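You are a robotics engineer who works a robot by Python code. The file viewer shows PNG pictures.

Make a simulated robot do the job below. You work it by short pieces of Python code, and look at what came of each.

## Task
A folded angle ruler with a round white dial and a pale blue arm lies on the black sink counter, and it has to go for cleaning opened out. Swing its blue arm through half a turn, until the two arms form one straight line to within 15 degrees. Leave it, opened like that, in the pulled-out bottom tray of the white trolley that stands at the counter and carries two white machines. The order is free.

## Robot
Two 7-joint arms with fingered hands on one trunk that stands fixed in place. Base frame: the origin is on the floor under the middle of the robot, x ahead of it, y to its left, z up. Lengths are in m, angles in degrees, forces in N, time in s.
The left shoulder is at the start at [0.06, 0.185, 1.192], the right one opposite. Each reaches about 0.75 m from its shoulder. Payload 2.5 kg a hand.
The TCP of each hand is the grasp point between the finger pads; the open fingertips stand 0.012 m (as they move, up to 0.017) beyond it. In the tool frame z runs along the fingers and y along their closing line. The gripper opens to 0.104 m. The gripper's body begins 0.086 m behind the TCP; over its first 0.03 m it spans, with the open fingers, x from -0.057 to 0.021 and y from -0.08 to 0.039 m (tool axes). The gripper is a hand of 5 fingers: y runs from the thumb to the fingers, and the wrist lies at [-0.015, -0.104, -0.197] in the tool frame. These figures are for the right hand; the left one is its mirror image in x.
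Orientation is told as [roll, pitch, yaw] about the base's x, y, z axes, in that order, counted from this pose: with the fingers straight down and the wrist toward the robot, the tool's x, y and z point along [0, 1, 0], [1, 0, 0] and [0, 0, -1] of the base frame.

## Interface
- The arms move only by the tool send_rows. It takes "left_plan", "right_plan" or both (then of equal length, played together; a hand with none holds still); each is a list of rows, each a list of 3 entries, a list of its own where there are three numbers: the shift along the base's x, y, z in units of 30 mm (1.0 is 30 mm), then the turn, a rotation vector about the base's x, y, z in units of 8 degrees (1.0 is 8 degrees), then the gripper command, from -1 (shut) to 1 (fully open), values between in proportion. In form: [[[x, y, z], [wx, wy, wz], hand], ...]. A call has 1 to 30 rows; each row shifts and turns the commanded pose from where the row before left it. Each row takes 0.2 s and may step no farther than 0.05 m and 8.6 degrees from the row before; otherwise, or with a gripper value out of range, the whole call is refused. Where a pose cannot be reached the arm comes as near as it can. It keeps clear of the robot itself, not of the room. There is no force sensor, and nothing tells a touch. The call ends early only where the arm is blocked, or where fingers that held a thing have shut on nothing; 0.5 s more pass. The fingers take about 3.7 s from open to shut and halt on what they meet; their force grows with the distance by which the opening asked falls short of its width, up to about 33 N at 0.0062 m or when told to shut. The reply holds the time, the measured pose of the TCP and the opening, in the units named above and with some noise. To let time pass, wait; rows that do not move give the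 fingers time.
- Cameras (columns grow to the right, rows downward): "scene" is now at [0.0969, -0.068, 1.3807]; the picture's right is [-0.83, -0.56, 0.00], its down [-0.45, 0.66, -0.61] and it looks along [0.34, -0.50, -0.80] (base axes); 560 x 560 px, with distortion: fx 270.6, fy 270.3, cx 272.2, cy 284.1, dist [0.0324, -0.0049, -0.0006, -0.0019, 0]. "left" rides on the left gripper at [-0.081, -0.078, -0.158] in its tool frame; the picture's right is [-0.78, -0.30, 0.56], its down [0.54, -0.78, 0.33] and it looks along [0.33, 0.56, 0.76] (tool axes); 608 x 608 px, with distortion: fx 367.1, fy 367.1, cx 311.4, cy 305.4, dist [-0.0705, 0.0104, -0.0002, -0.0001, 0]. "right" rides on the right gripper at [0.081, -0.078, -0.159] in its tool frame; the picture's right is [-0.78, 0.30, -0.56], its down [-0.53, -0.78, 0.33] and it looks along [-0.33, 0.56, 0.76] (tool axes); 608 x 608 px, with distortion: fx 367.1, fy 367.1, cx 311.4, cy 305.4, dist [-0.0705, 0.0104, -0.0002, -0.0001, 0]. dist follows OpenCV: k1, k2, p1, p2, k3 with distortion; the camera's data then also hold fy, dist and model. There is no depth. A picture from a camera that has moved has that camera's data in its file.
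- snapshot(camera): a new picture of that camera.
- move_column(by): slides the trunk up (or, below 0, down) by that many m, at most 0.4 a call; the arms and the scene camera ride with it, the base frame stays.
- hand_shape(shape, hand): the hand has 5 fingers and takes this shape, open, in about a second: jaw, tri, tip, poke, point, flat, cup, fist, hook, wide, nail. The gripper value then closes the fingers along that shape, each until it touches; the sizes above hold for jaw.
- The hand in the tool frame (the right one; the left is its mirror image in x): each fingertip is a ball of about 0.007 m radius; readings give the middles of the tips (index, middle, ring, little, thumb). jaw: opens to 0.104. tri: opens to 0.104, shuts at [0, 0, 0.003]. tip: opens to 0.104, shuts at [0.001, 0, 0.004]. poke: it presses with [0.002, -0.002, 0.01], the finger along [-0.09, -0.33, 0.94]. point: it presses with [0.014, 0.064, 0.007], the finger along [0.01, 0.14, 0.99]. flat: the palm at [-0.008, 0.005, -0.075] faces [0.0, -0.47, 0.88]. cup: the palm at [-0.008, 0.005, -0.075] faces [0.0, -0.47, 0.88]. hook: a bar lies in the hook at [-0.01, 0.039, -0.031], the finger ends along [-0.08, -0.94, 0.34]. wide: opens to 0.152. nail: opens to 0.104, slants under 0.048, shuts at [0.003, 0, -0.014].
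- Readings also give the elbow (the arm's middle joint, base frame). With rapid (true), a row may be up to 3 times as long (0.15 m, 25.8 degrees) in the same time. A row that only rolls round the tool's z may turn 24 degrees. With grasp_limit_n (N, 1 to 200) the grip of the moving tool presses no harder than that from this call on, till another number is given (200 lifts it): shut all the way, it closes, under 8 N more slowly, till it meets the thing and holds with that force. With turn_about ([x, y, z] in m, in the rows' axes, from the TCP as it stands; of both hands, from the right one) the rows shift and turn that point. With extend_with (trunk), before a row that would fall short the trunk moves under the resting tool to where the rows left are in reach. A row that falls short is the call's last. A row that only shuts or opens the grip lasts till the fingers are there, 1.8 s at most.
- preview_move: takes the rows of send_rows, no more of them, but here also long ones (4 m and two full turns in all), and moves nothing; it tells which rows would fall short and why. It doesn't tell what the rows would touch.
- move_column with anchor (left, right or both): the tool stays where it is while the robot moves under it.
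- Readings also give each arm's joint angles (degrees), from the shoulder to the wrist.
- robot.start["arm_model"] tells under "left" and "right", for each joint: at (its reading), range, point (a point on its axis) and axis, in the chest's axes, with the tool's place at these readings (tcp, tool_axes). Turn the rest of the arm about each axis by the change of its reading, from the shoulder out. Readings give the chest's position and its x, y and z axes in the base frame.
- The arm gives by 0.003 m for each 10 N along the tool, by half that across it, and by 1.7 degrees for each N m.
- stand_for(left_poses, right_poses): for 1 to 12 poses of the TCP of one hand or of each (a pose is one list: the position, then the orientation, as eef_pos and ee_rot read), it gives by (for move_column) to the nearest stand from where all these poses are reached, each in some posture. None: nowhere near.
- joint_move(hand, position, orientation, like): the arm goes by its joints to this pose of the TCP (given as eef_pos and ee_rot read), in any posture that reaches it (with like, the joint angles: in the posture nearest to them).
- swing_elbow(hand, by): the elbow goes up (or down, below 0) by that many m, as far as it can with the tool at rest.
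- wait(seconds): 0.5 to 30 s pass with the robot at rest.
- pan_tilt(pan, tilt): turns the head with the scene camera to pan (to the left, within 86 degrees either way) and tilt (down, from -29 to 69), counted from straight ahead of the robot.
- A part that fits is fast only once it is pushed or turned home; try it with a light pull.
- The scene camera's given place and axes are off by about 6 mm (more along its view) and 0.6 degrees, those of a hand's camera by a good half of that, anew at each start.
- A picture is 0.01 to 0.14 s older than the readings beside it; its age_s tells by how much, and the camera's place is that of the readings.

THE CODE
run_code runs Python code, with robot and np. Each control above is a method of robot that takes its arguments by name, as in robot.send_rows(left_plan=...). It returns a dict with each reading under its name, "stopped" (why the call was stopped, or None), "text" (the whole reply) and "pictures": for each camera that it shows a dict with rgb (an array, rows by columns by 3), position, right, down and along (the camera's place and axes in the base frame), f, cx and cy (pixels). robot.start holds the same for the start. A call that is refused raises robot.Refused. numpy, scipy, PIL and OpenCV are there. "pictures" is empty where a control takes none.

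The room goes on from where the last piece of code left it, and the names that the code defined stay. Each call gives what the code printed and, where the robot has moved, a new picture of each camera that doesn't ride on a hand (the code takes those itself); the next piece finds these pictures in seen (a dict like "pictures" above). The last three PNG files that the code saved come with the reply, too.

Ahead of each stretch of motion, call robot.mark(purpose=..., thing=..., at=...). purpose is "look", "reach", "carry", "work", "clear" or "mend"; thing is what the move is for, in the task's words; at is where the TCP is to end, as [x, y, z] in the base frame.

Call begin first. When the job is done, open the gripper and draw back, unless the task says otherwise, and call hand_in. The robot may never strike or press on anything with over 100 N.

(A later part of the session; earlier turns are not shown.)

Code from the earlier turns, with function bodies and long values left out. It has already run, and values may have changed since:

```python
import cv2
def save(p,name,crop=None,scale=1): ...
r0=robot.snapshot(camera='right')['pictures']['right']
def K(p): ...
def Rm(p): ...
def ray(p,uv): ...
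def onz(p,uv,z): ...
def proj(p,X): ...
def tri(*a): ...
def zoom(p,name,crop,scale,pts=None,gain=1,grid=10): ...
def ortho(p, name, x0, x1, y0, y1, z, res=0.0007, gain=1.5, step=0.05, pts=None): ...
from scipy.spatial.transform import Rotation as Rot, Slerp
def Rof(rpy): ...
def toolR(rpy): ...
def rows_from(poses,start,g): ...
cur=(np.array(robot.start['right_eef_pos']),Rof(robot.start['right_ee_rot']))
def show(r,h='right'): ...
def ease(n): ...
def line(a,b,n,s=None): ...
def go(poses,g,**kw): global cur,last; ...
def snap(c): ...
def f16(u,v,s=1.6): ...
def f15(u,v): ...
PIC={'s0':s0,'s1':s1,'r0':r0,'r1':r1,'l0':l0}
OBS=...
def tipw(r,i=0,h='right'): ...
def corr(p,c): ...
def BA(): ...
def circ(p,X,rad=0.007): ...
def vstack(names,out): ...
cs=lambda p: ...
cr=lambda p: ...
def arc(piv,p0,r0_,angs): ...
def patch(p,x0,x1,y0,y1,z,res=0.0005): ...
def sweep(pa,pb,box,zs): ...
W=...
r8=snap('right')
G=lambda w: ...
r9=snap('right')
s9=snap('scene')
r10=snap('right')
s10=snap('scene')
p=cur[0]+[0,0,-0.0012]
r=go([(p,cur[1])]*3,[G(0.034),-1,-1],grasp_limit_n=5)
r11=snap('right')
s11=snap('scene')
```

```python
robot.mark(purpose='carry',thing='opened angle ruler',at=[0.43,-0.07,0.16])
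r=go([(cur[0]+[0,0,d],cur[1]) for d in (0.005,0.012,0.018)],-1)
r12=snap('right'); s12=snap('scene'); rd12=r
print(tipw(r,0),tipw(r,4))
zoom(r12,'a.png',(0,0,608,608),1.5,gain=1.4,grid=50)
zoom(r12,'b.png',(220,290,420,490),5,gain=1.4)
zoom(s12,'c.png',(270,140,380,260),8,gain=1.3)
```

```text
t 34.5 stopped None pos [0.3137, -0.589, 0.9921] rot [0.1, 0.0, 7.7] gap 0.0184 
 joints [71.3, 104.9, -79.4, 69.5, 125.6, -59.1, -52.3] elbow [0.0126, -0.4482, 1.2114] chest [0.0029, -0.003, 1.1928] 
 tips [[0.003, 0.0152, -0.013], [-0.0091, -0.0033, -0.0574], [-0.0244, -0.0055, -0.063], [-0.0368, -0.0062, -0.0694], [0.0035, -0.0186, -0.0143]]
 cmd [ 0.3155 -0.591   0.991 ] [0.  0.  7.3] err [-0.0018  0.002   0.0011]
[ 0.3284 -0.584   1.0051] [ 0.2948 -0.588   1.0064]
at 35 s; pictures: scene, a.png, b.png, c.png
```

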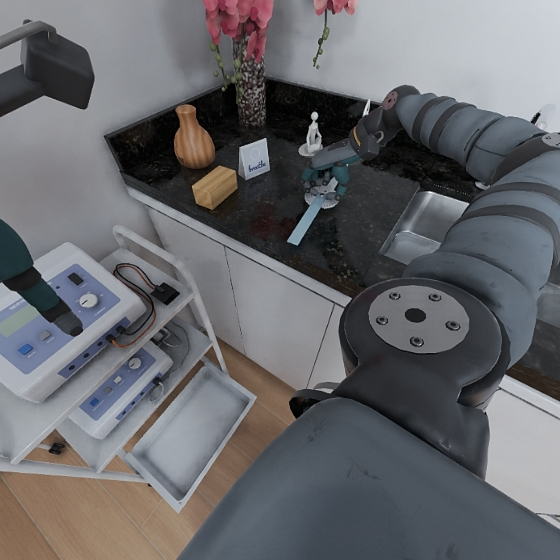

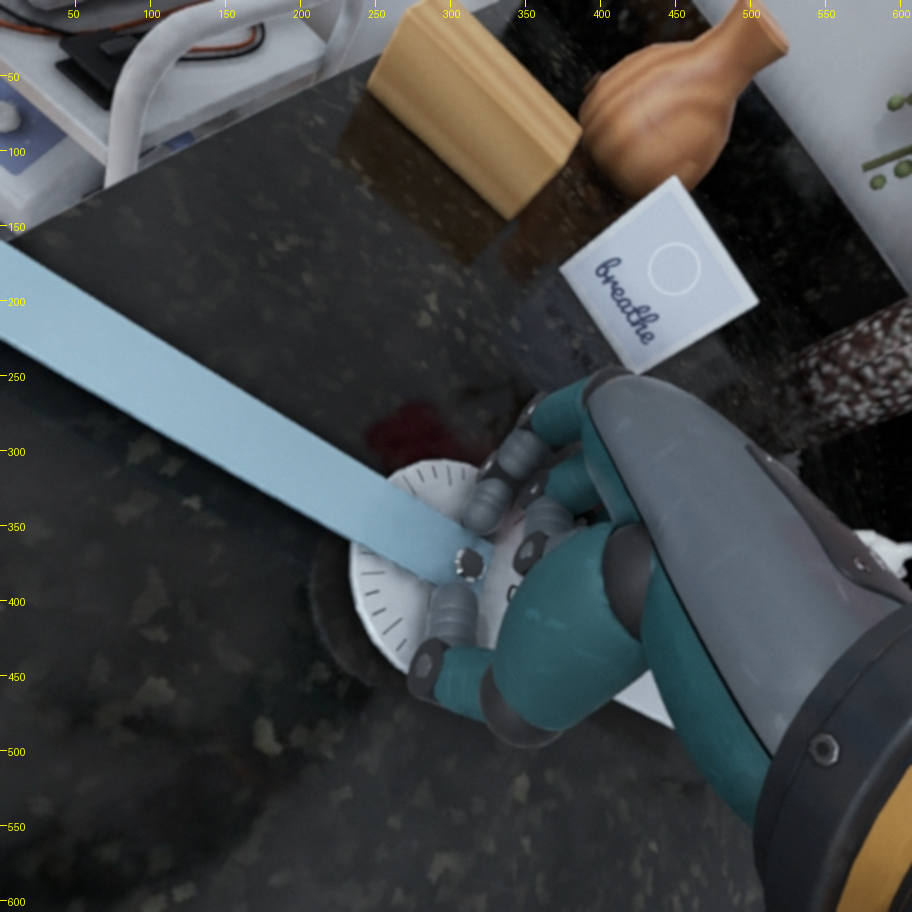

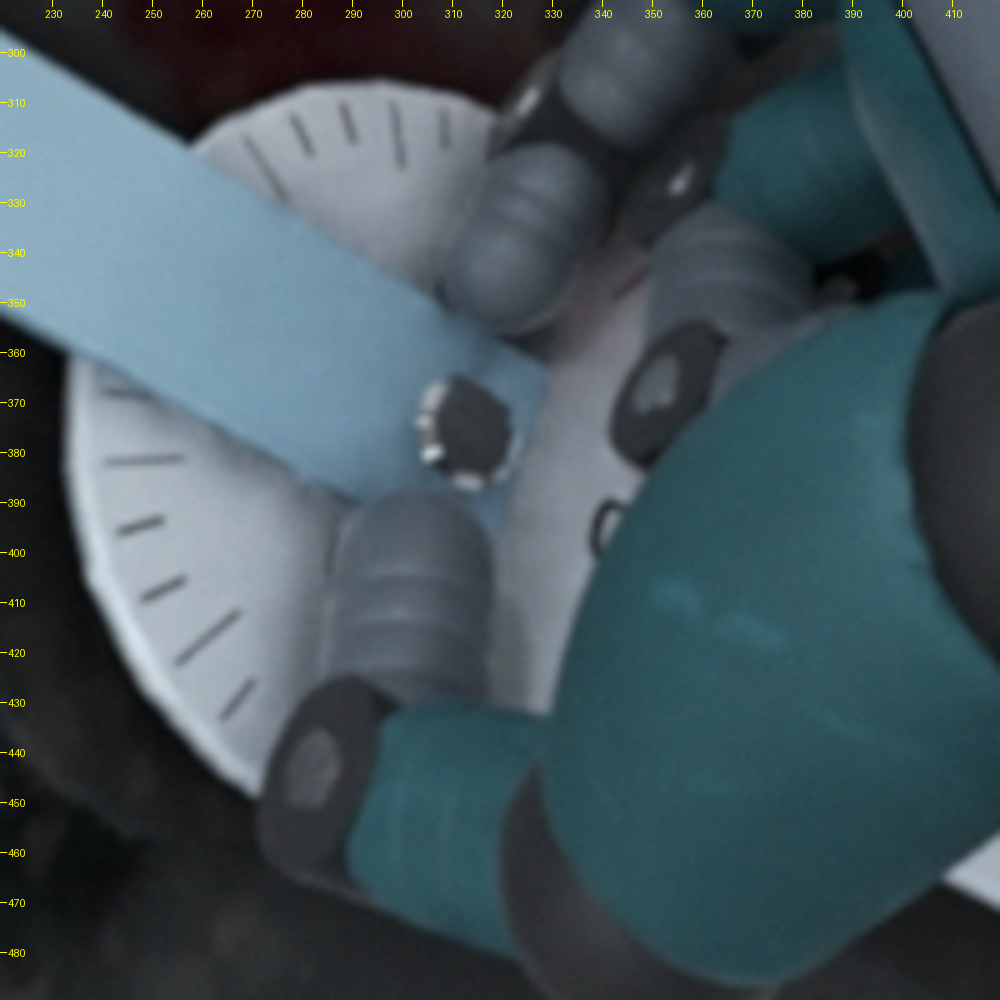

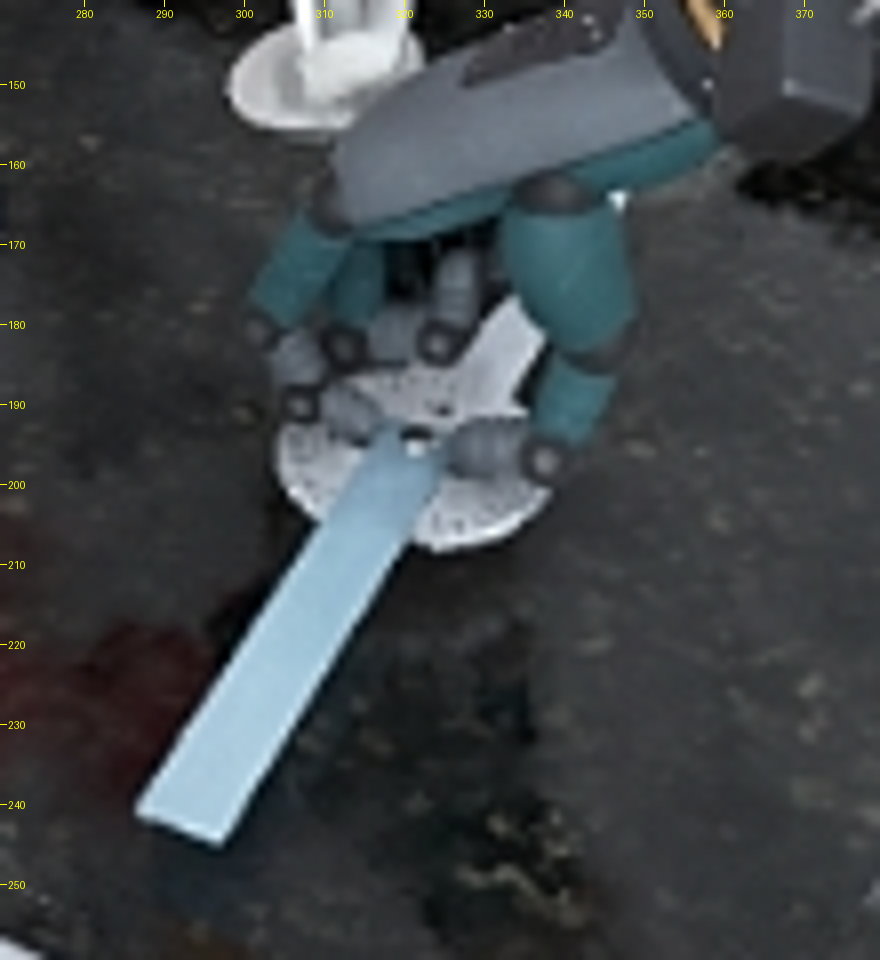

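```python
l1=snap('left'); 
zoom(l1,'a.png',(380,300,608,520),4.4,gain=1.3,grid=10)
zoom(s12,'b.png',(105,345,270,525),5.5,gain=1.3,grid=10)
zoom(r0,'c.png',(0,240,160,440),5,gain=1.6,grid=10)
print({k:v for k,v in last.items() if k.startswith('left') or k.startswith('trunk')})
```

```text
{'left_eef_pos': [0.3762, -0.0692, 1.1582], 'left_ee_rot': [0.1, 0.1, 0.1], 'left_finger_gap': 0.1033, 'left_shape': 'jaw', 'left_fingertips': [[-0.0062, 0.0577, 0.0027], [0.0111, 0.059, 0.0041], [0.0278, 0.0599, 0.0004], [0.0434, 0.0572, -0.019], [-0.0001, -0.0597, 0.002]], 'left_joint angles': [126.1, 8.5, -88.1, 104.0, 89.5, -91.9, 95.6], 'left_elbow': [0.2789, 0.2024, 1.3503], 'trunk travel left (down, up)': [-0.747, 0.103]}
at 35 s; pictures: a.png, b.png, c.png
```

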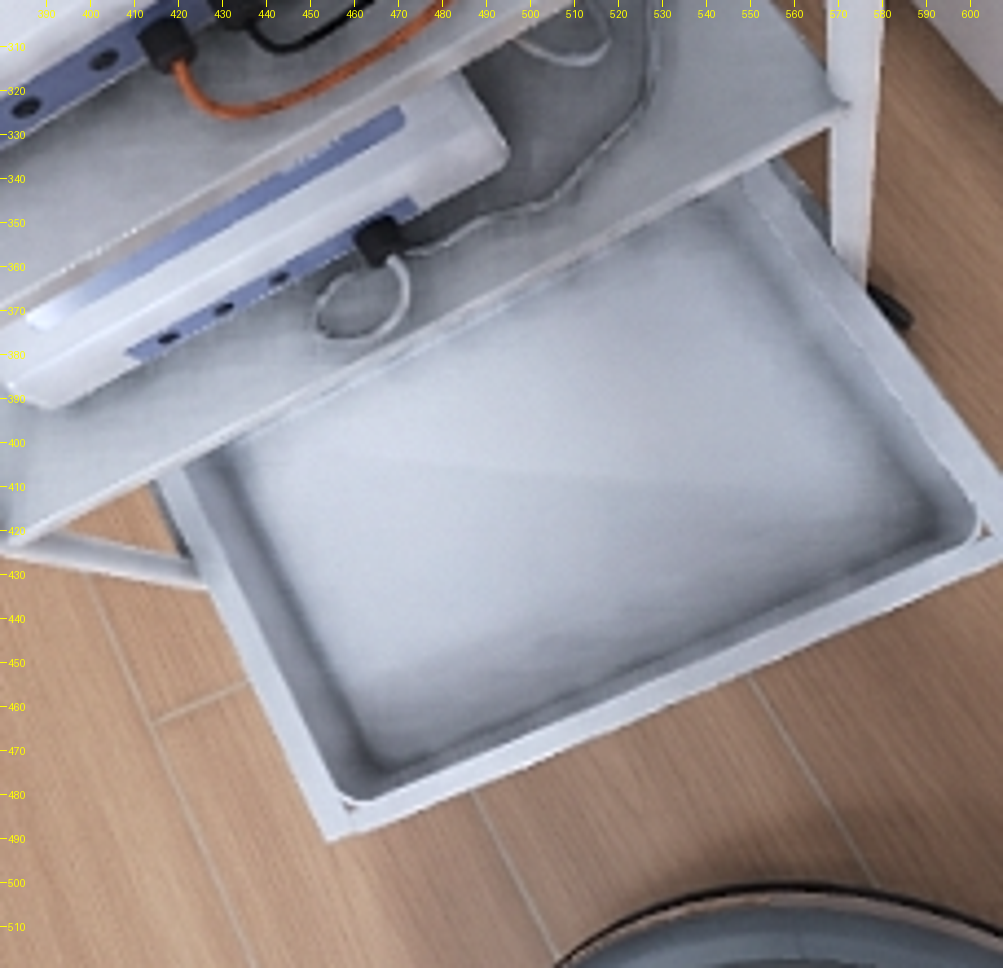

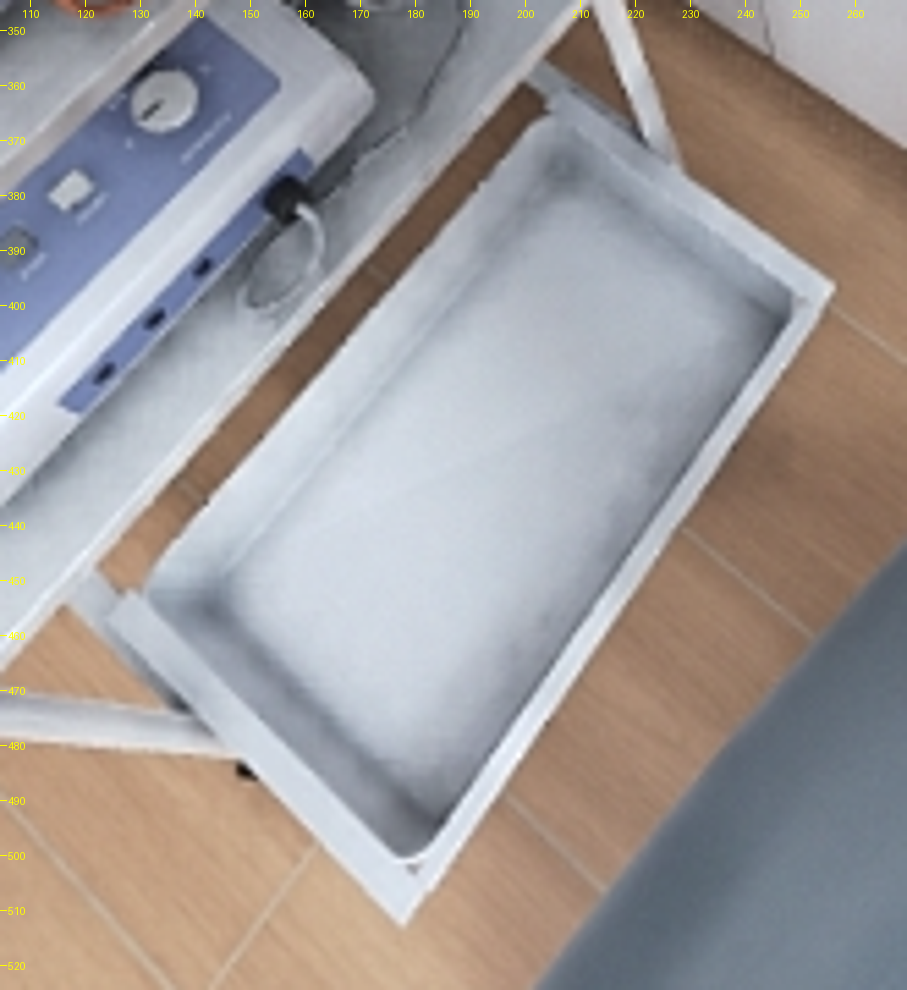

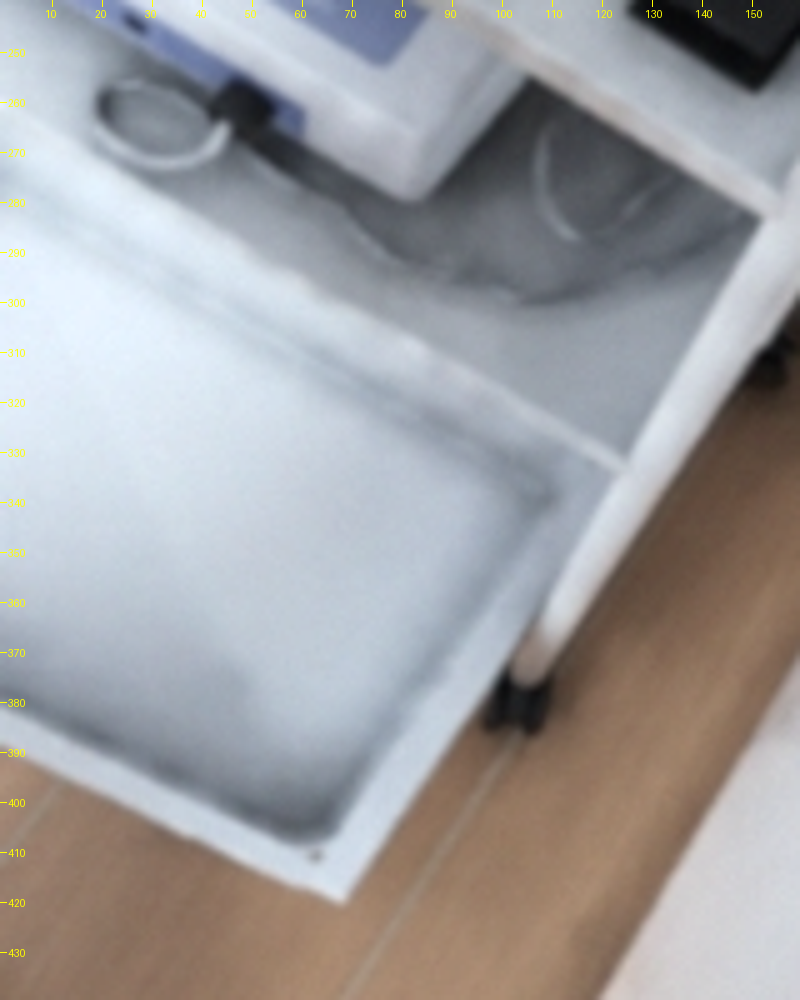

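```python
PIC.update(l1=l1,s12=s12)
OBS['trayNR']={'s12':(256.5,396.5),'r0':(68.5,420.5)}
OBS['trayNL']={'s12':(177.7,513),'l1':(453.5,491)}
OBS['holeR']={'r0':(63,410.7),'l1':(603.5,419.8),'s12':(250.5,398.7)}
OBS['holeL']={'s12':(179.5,502.5),'l1':(458.7,482.8)}
OBS['plug']={'s12':(156.5,380.5),'l1':(465.5,354),'r0':(48,260.5)}
OBS['j1']={'s12':(123.5,412.3),'l1':(417.7,376.3)}
OBS['j3']={'s12':(141.3,393),'l1':(443.3,362.3),'r0':(26.5,243.8)}
OBS['wheel']={'l1':(582,369),'r0':(103.5,380.5)}
w=OBS.pop('wheel')
CAL,PT=BA()
cl=lambda p:corr(p,CAL['l'])
print('wheel',tri((cl(l1),w['l1']),(cr(r0),w['r0'])))
zr=PT['holeR'][2]
for n,uv in {'farL':(131,452),'farR':(205,365)}.items(): print(n,onz(cs(s12),uv,zr))
print('floor corner NR',tri((cl(l1),(589,417)),(cr(r0),(61,403))),'FR',tri((cs(s12),(207,375)),(cr(r0),(108,338))))
ortho(cl(l1),'a.png',-0.2,1.0,-0.5,1.0,0.5,res=0.0015,gain=1.2,step=0.1)
ortho(cs(s12),'b.png',0.2,0.7,-0.4,0.25,zr,res=0.0007,gain=1.1)
```

```text
piv [ 0.3464 -0.5889  0.9856] [-0.1 -0.4 -0.3 -0.3 -0.  -0.3]
bt+ [ 0.3501 -0.7582  0.9841] [-0.2 -0.5 -0.1 -0.3  0.2  0.5 -0.1  0.3]
bt- [ 0.3271 -0.7568  0.9844] [ 0.4 -0.4 -0.1 -0.2  0.3  0.3 -0.1  0.4]
wt- [ 0.3225 -0.7567  0.9802] [ 0.1 -0.6  0.3  0.6 -0.   0.4]
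blk1 [ 0.5135 -0.4264  0.9727] [-0.4  0.5 -0.2  1.   0.4 -0.4]
blk2 [ 0.5169 -0.529   0.9755] [ 0.3  0.4  0.2 -0.2]
sign [ 0.5211 -0.5694  0.975 ] [ 0.5 -0.1  0.1 -0.4 -0.1  0.1]
bsp [ 0.8284 -0.4148  1.0546] [ 0.2  0.6 -1.2  0.2  1.7 -0.4]
vase [ 0.6896 -0.5656  1.1009] [-0.1  0.5 -1.3  0.4  1.4 -0.3]
bud1 [ 0.6253 -0.6181  1.1692] [ 0.2 -0.1 -1.2 -0.1  0.6  0. ]
bud2 [ 0.6281 -0.6397  1.1342] [-0.1  0.1 -0.6  0.2  0.4 -0.1]
90 [ 0.3691 -0.5898  0.9806] [ 0.1 -0.3 -0.2 -0.2 -0.1 -0.2]
180 [ 0.3476 -0.5663  0.9808] [ 0.1 -0.5 -0.3 -0.4 -0.1 -0.3]
270 [ 0.3252 -0.5887  0.9779] [ 0.  0.  0. -0.]
knob [ 0.5835 -0.1197  0.9106] [-0.2  0.4  0.2 -1.1 -0.6  0.3]
bbtn [0.591  0.0055 0.8991] [-0.1 -0.1  0.2  0.5  0.3 -0.2]
trayNR [ 0.3188 -0.2902  0.2087] [ 0.  0. -0. -0.]
trayNL [0.3217 0.1444 0.1903] [-0.2  0.   0.1 -0. ]
stem2 [ 0.5982 -0.6497  1.1086] [ 0.   0.2  0.1 -0. ]
bud3 [ 0.5907 -0.6549  1.1844] [ 0.1  0.4  0.8 -0.  -1.1 -0.1]
wt+ [ 0.3545 -0.7584  0.9797] [ 0.9  0.5 -0.1  0.7]
br+ [ 0.3582 -0.5819  0.9844] [-0.1 -0.2 -0.  -0.2]
br- [ 0.3358 -0.5809  0.9844] [ 0.2  0.5 -0.   0.4]
t90o [ 0.3835 -0.5905  0.9804] [-0.2 -0.5 -0.  -0.3]
t180o [ 0.3483 -0.5518  0.9817] [-0.1 -0.4 -0.  -0.3]
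holeR [ 0.3323 -0.2667  0.2233] [ 0.1  0.2 -0.   0.1 -0.3 -0.1]
holeL [0.3355 0.1216 0.192 ] [ 0.1 -0.  -0.1  0. ]
plug [ 0.5306 -0.0961  0.5509] [-0.4 -0.2 -0.   0.  -0.   0.3]
j1 [0.5397 0.0136 0.545 ] [-0.1  0.   0.1  0. ]
j3 [ 0.536  -0.0487  0.5556] [-0.1 -0.4 -0.3  0.4  0.2  0.2]
known r1 [ 2.3062 -1.5864]
known s1 [-0.2104 -0.4911]
known s0 [ 0.7662 -0.3364]
known s0 [ 0.7253 -0.2523]
known r0 [ 0.513  -0.1107]
known r0 [-0.5135  0.1072]
known s2 [-0.6038 -0.3911]
[[-0.0018 -0.0026  0.0057 -0.0059  0.0021 -0.007 ]
 [ 0.0046 -0.0023 -0.0017  0.0013 -0.0008 -0.0016]
 [ 0.0012 -0.0007 -0.0056 -0.0015  0.001   0.0014]]
sd piv [0.0003 0.0003 0.0013]
wheel (array([ 0.4662, -0.3089,  0.119 ]), [np.float64(0.003721135083994043), np.float64(0.0037211350839939233)])
farL [0.5764 0.1145 0.2233]
farR [ 0.5777 -0.2666  0.2233]
floor corner NR (array([ 0.3534, -0.2489,  0.1652]), [np.float64(0.0005702729894023898), np.float64(0.0005702729894024684)]) FR (array([ 0.5724, -0.251 ,  0.142 ]), [np.float64(0.0005519403198267892), np.float64(0.00055194031982674)])
at 35 s; pictures: a.png, b.png
```

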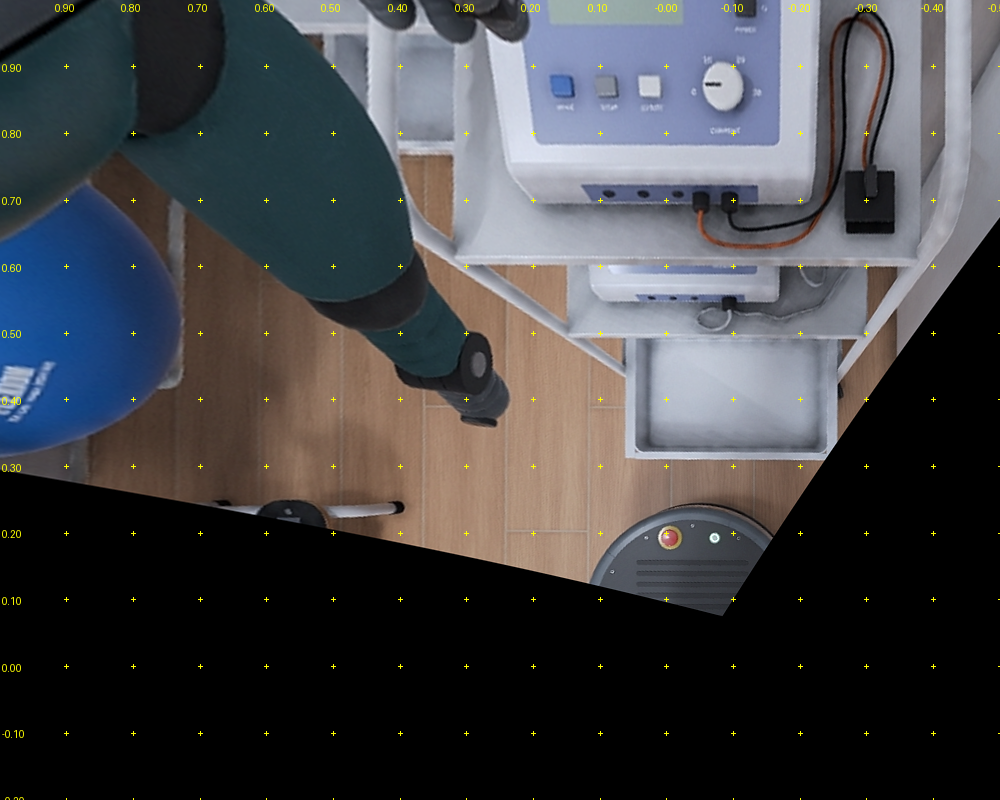

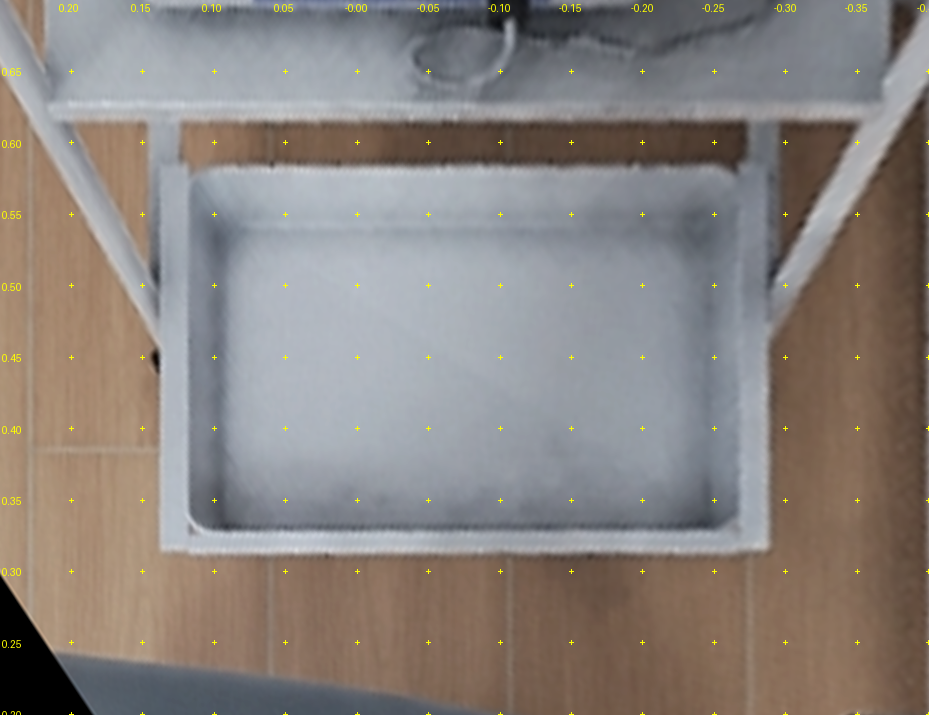

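```python
curL=(np.array([0.3763,-0.0693,1.158]),Rof([0,0,0]))
def go2(PR,PL,g,**kw):
    global cur,curL,last
    r=robot.send_rows(right_plan=rows_from(PR,cur,g),left_plan=rows_from(PL,curL,1),**kw)
    cur=(np.array(PR[-1][0]),PR[-1][1]);curL=(np.array(PL[-1][0]),PL[-1][1]); last=r; show(r); print('L',r['left_eef_pos'],r['left_elbow'],r['left_joint angles'])
    print(' cmd',cur[0],'err',np.array(r['right_eef_pos'])-cur[0]); return r
def bez(pts,R_a,R_b,n):
    from math import comb
    pts=np.array(pts);m=len(pts)-1;t=np.linspace(0,1,400)
    C=sum(comb(m,i)*(t**i*(1-t)**(m-i))[:,None]*pts[i] for i in range(m+1))
    L=np.r_[0,np.cumsum(np.linalg.norm(np.diff(C,axis=0),axis=1))];L/=L[-1]
    rv=(R_b*R_a.inv()).as_rotvec()
    return [(np.array([np.interp(k,L,C[:,j]) for j in range(3)]),Rot.from_rotvec(rv*k)*R_a) for k in ease(n)]
n=12
PR=bez([cur[0],cur[0]+[0,0.01,0.035],[0.33,-0.47,1.02]],cur[1],Rof([0,0,4]),n)
PL=line(curL,([0.32,0.21,1.15],Rof([0,0,0])),n)
PR2=bez([PR[-1][0],[0.35,-0.25,1.02],[0.37,-0.078,1.06],[0.37,-0.078,0.82]],PR[-1][1],Rof([0,0,0]),18)
print(robot.preview_move(right_plan=rows_from(PR+PR2,cur,-1),left_plan=rows_from(PL+[PL[-1]]*18,curL,1))['text'])
print(np.array([p for p,_ in PR2]))
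robot.mark(purpose='carry',thing='opened angle ruler',at=[0.43,-0.075,0.15])
r=go2(PR,PL,-1)
r13=snap('right'); rd13=r
def slip(a,b,box=(238,358,285,440)):
    f=lambda p:np.ascontiguousarray(p['rgb'].astype(np.float32).mean(2)[box[1]:box[3],box[0]:box[2]])
    W=np.eye(2,3,dtype=np.float32); c,W=cv2.findTransformECC(f(a),f(b),W,cv2.MOTION_TRANSLATION); return round(c,3),W[:,2]
print('slip',slip(r11,r12),slip(r12,r13),'rivet',slip(r12,r13,(298,358,330,392)))
zoom(r13,'b.png',(220,290,420,490),5,gain=1.4)
l2=snap('left'); zoom(l2,'a.png',(0,0,608,608),1.5,gain=1.2,grid=50)
```

```text
right hand would fall short: row 21, 22, 23 (row 21: joint 4 at its end (1 is at the shoulder); short by 0.029 m and 0.0 degrees; another posture of the arm reaches the last pose; with extend_with the robot looks for a place from which the rows are in reach)
left fingertips at the last pose, as now bent (base frame): [[0.377, 0.205, 1.147], [0.378, 0.222, 1.146], [0.379, 0.239, 1.15], [0.376, 0.254, 1.169], [0.26, 0.211, 1.148]]
right fingertips at the last pose, as now bent (base frame): [[0.384, -0.073, 0.833], [0.365, -0.085, 0.877], [0.362, -0.101, 0.883], [0.362, -0.113, 0.889], [0.35, -0.073, 0.835]]
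[[ 0.3312 -0.4569  1.02  ]
 [ 0.3329 -0.4382  1.0202]
 [ 0.3351 -0.4146  1.0207]
 [ 0.3378 -0.3869  1.0213]
 [ 0.3408 -0.3556  1.022 ]
 [ 0.3441 -0.3217  1.0225]
 [ 0.3477 -0.2856  1.0221]
 [ 0.3516 -0.2482  1.0199]
 [ 0.3555 -0.2104  1.0145]
 [ 0.3594 -0.1738  1.0041]
 [ 0.363  -0.1408  0.9865]
 [ 0.3658 -0.1148  0.9616]
 [ 0.3678 -0.0974  0.9324]
 [ 0.369  -0.0871  0.9028]
 [ 0.3696 -0.0817  0.8755]
 [ 0.3699 -0.0791  0.8519]
 [ 0.37   -0.0782  0.8332]
 [ 0.37   -0.078   0.82  ]]
t 38.0 stopped None pos [0.3277, -0.4679, 1.0211] rot [0.1, -0.1, 4.1] gap 0.0184 
 joints [67.3, 115.1, -71.4, 106.7, 107.4, -49.0, -15.0] elbow [-0.0273, -0.4387, 1.2346] chest [0.0022, -0.0004, 1.1936] 
 tips [[0.003, 0.0152, -0.013], [-0.0091, -0.0033, -0.0574], [-0.0244, -0.0055, -0.063], [-0.0368, -0.0062, -0.0694], [0.0035, -0.0186, -0.0143]]
L [0.319, 0.212, 1.1513] [0.1248, 0.4418, 1.2423] [125.5, 76.6, -79.2, 139.0, 96.9, -96.4, 62.7]
 cmd [ 0.33 -0.47  1.02] err [-0.0023  0.0021  0.0011]
slip (0.973, array([-0.4327,  0.484 ], dtype=float32)) (0.991, array([-0.2095, -0.0266], dtype=float32)) rivet (0.976, array([0.1541, 0.0647], dtype=float32))
at 38 s; pictures: scene, b.png, a.png
```

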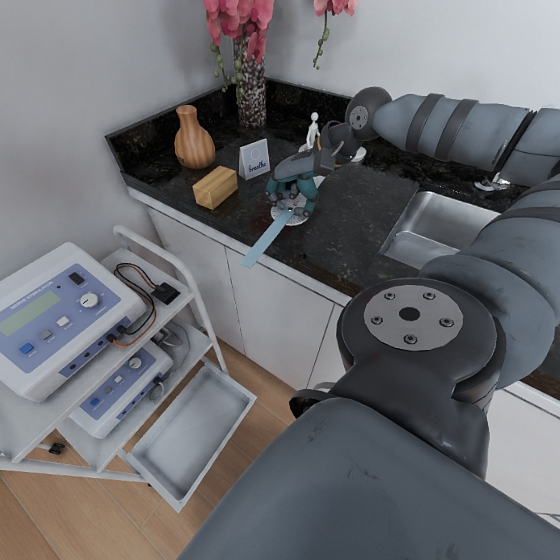

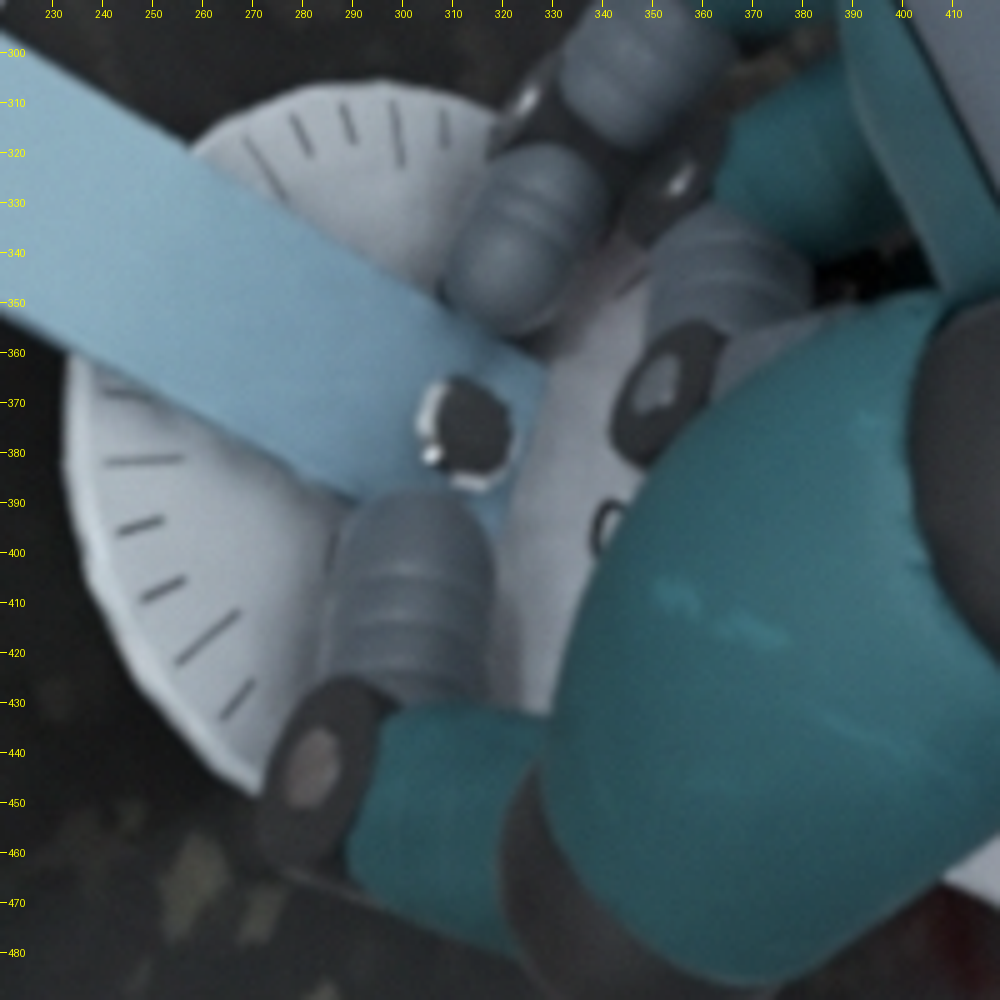

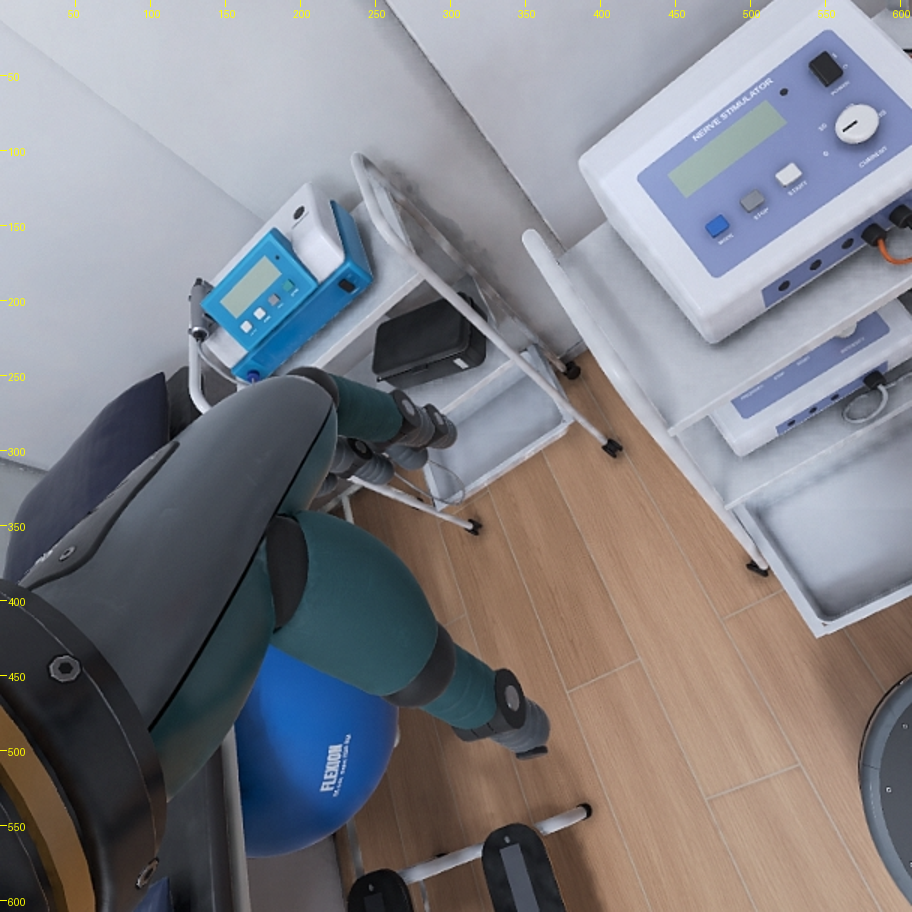

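```python
PR2=bez([cur[0],[0.41,-0.27,1.025],[0.42,-0.10,1.06],[0.38,-0.075,0.98],[0.38,-0.075,0.80]],cur[1],Rof([0,0,0]),20)
pv=robot.preview_move(right_plan=rows_from(PR2,cur,-1))['text']; print(pv)
print(np.array([p for p,_ in PR2]))
if pv.startswith('every row'):
    r=go(PR2,-1)
    r14=snap('right'); rd14=r
    print('slip',slip(r12,r14),'rivet',slip(r12,r14,(298,358,330,392)))
    zoom(r14,'a.png',(0,0,608,608),1.5,gain=1.2,grid=50)
    r=robot.pan_tilt(pan=-12,tilt=62); s14=snap('scene')
```

```text
every row is in reach
right fingertips at the last pose, as now bent (base frame): [[0.394, -0.07, 0.813], [0.375, -0.082, 0.857], [0.372, -0.098, 0.863], [0.372, -0.11, 0.869], [0.36, -0.07, 0.815]]
[[ 0.3346 -0.4583  1.0203]
 [ 0.3409 -0.4418  1.0209]
 [ 0.3483 -0.421   1.0218]
 [ 0.3565 -0.3965  1.023 ]
 [ 0.3651 -0.3686  1.0245]
 [ 0.3736 -0.3377  1.0261]
 [ 0.3817 -0.3045  1.0274]
 [ 0.3888 -0.2693  1.028 ]
 [ 0.3945 -0.2327  1.0269]
 [ 0.3982 -0.1956  1.0227]
 [ 0.3994 -0.1593  1.0131]
 [ 0.3976 -0.1272  0.9951]
 [ 0.3935 -0.1036  0.9686]
 [ 0.3891 -0.0895  0.9378]
 [ 0.3854 -0.0819  0.907 ]
 [ 0.3829 -0.078   0.8781]
 [ 0.3813 -0.0761  0.8523]
 [ 0.3804 -0.0753  0.8302]
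 [ 0.3801 -0.0751  0.8126]
 [ 0.38   -0.075   0.8   ]]
t 43.2 stopped None pos [0.3782, -0.0723, 0.7991] rot [-0.1, -0.2, 0.3] gap 0.0186 
 joints [44.1, 38.1, -87.0, 118.6, 8.6, -80.7, 86.0] elbow [0.2177, -0.3353, 1.0309] chest [0.0033, 0.0014, 1.1922] 
 tips [[0.003, 0.0152, -0.013], [-0.0091, -0.0033, -0.0574], [-0.025, -0.0046, -0.064], [-0.0368, -0.0062, -0.0694], [0.0035, -0.0186, -0.0143]]
 cmd [ 0.38  -0.075  0.8  ] [0. 0. 0.] err [-0.0018  0.0027 -0.0009]
slip (0.549, array([-2.5632, -2.0676], dtype=float32)) rivet (0.876, array([-0.2331, -0.7725], dtype=float32))
at 45 s; pictures: scene, a.png
```

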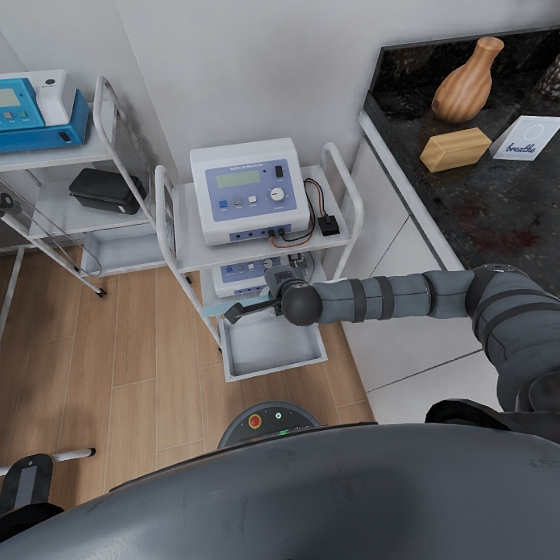

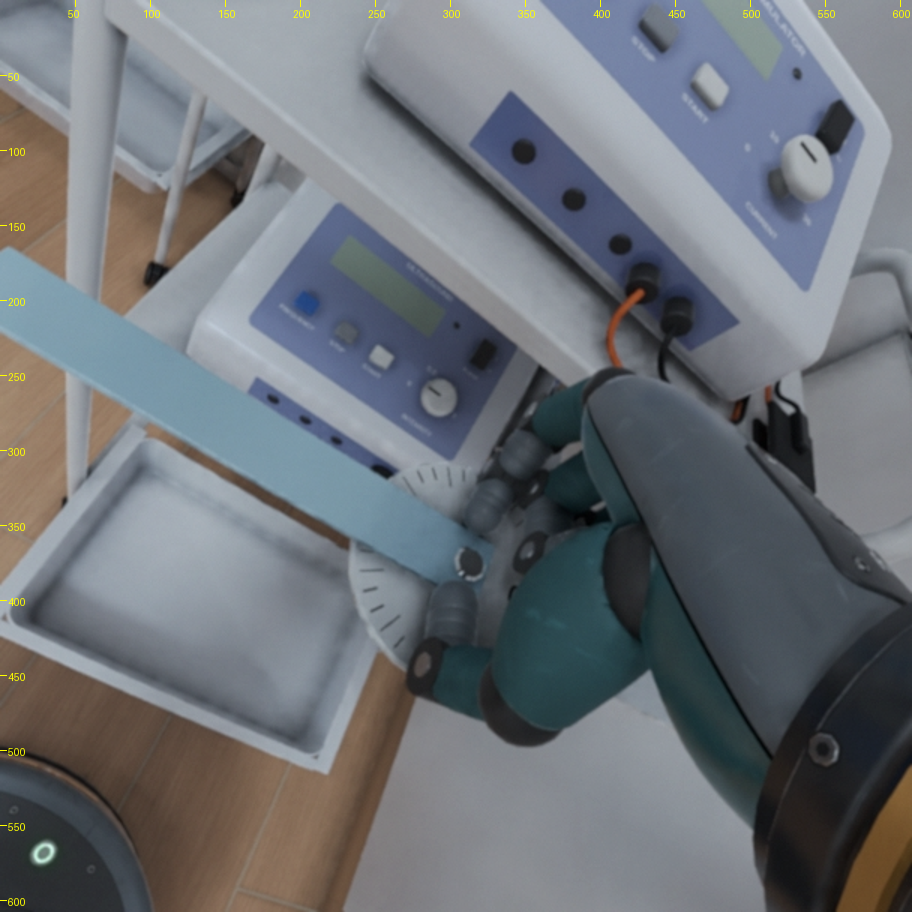

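```python
zoom(r14,'a.png',(220,290,420,490),5,gain=1.4)
zoom(r14,'b.png',(0,260,270,530),3.8,gain=1.4,grid=20)
zoom(s14,'c.png',(190,270,350,400),6,gain=1.2)
for uv in [(364,107),(420,195),(463,262)]: print('counter edge',onz(cs(s14),uv,0.9765),onz(cs(s14),uv,0.945))
```

```text
counter edge [ 0.7525 -0.3736  0.9765] [ 0.8033 -0.4028  0.945 ]
counter edge [ 0.457  -0.3784  0.9765] [ 0.4839 -0.408   0.945 ]
counter edge [ 0.2996 -0.3799  0.9765] [ 0.3138 -0.4096  0.945 ]
at 45 s; pictures: a.png, b.png, c.png
```

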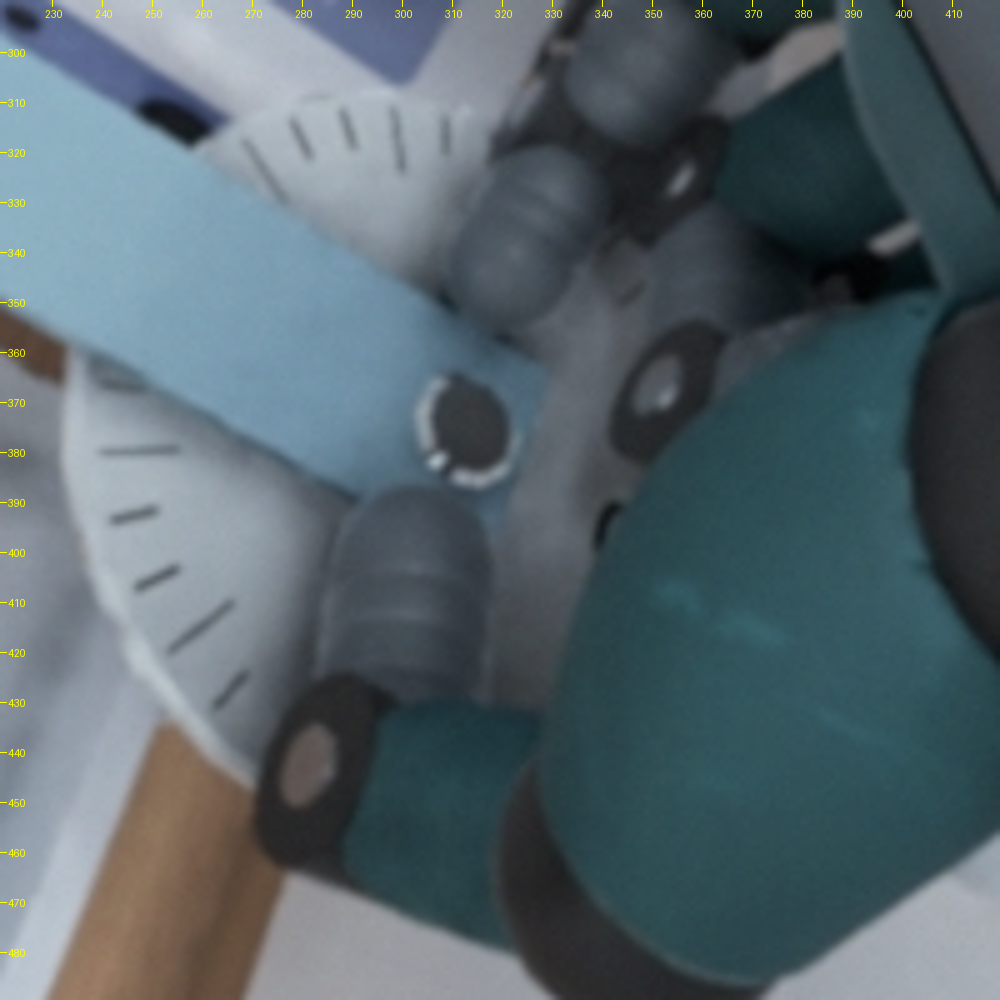

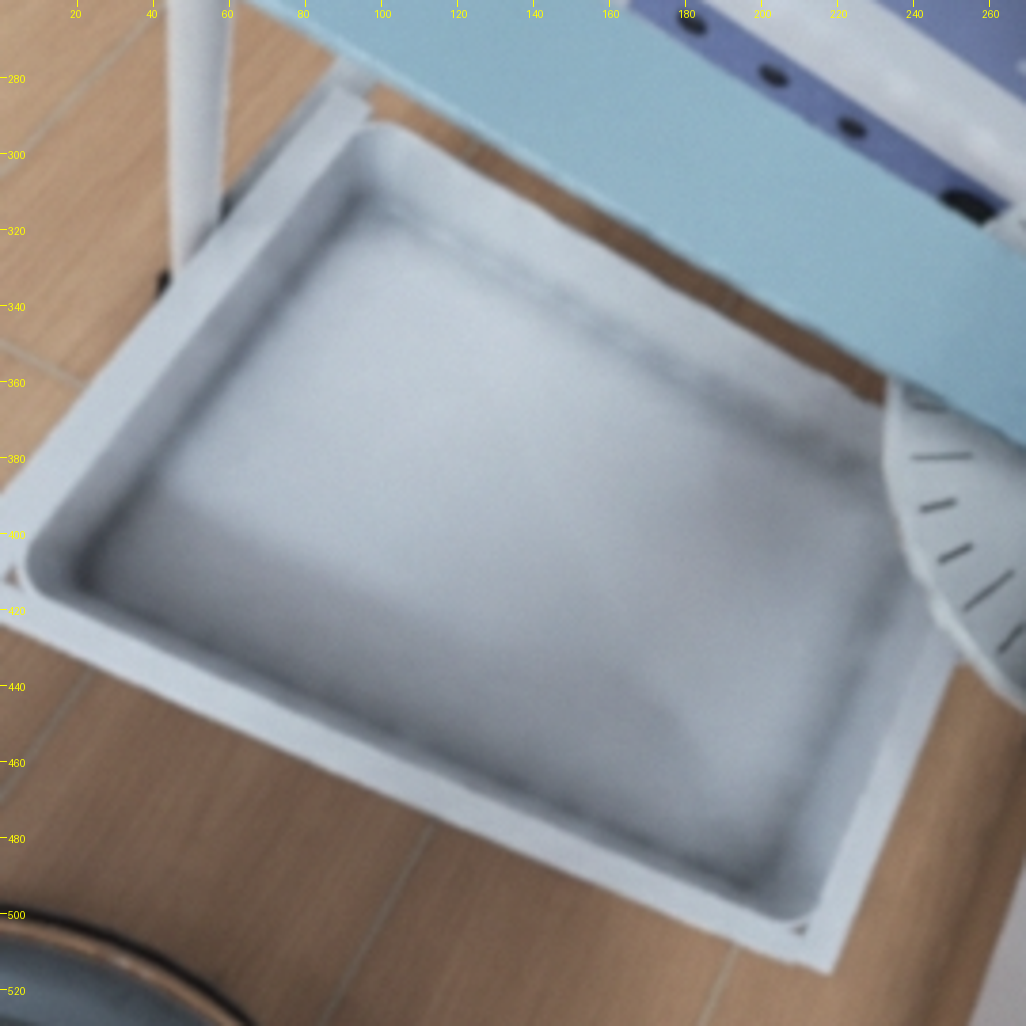

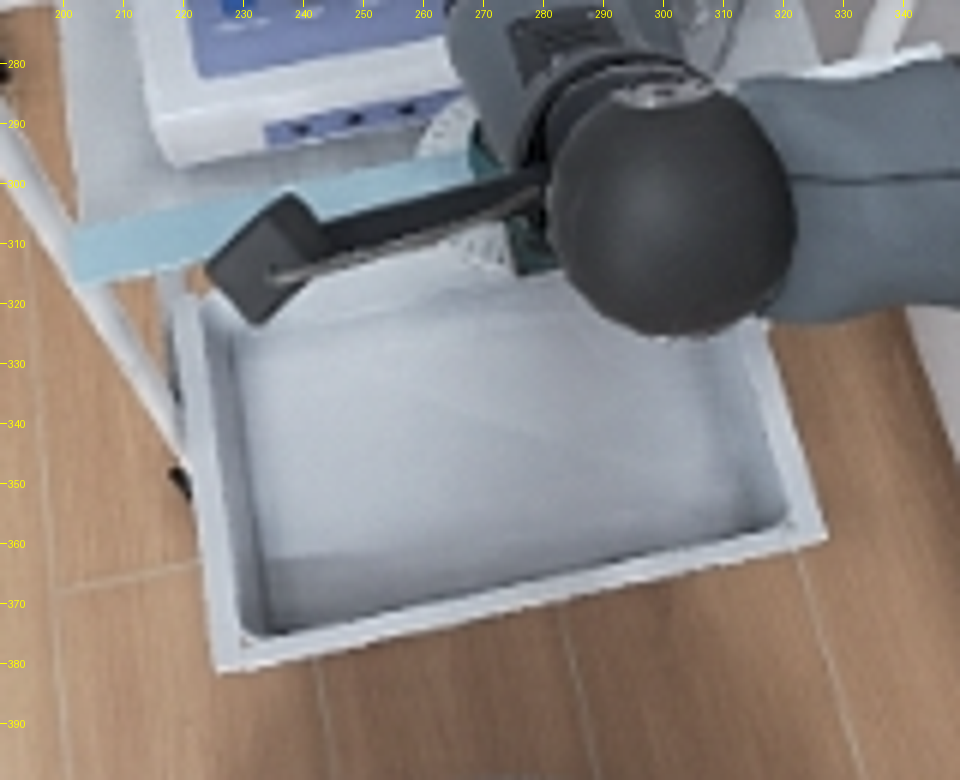

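```python
PIC.update(r14=r14,s14=s14,l2=l2)
OBS['holeL']['r14']=(2.5,411); OBS['holeR']['r14']=(210,504); OBS['trayNR']['r14']=(218,516); OBS['j1']['r14']=(181.5,266); OBS['j3']['r14']=(223.7,293)
OBS['trayNL']['s14']=(225.3,381.7); OBS['trayNR']['s14']=(327.5,359); OBS['holeL']['s14']=(230.3,376.8); OBS['holeR']['s14']=(321.3,356.8)
import io,contextlib
with contextlib.redirect_stdout(io.StringIO()): CAL,PT=BA()
for k in ('holeL','holeR','trayNL','trayNR','j1'): print(k,PT[k])
robot.mark(purpose='carry',thing='opened angle ruler',at=[0.44,-0.075,0.16])
r=go(line(cur,([0.38,-0.075,0.69],cur[1]),8),-1)
if r['right_elbow'][1]>-0.32 and r['right_finger_gap']>0.015:
    r=robot.move_column(by=-0.4); show(r); last=r
    print(r['left_eef_pos'],r['left_elbow'])
    r15=snap('right'); s15=snap('scene'); l15=snap('left'); rd15=r
    zoom(r15,'a.png',(0,0,608,608),1.5,gain=1.2,grid=50)
    zoom(l15,'b.png',(0,0,608,608),1.5,gain=1.2,grid=50)
```

```text
holeL [0.3354 0.1118 0.2223]
holeR [ 0.3342 -0.2679  0.2286]
trayNL [0.3223 0.1351 0.2174]
trayNR [ 0.3203 -0.291   0.2285]
j1 [0.5363 0.0087 0.5593]
t 46.7 stopped None pos [0.3784, -0.0735, 0.6907] rot [-0.1, -0.2, 0.2] gap 0.0186 
 joints [35.3, 31.7, -90.7, 95.8, -2.6, -64.1, 91.5] elbow [0.1972, -0.311, 0.9966] chest [0.0033, 0.0016, 1.1918] 
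 tips [[0.0032, 0.0173, -0.0126], [-0.0091, -0.0033, -0.0574], [-0.025, -0.0046, -0.064], [-0.0368, -0.0062, -0.0694], [0.0019, -0.0179, -0.0143]]
 cmd [ 0.38  -0.075  0.69 ] [0. 0. 0.] err [-0.0016  0.0015  0.0007]
t 51.9 stopped None pos [0.3766, -0.0738, 0.2922] rot [-0.1, -0.3, 0.1] gap 0.018 
 joints [36.4, 31.8, -92.0, 96.2, -2.2, -64.5, 92.4] elbow [0.2024, -0.3103, 0.6] chest [0.0025, 0.001, 0.792] 
 tips [[0.0026, 0.0156, -0.0131], [-0.0091, -0.0033, -0.0574], [-0.025, -0.0046, -0.064], [-0.0368, -0.0062, -0.0694], [0.0031, -0.0178, -0.0143]]
[0.3187, 0.2129, 0.7505] [0.1204, 0.4449, 0.8457]
at 52 s; pictures: scene, a.png, b.png
```

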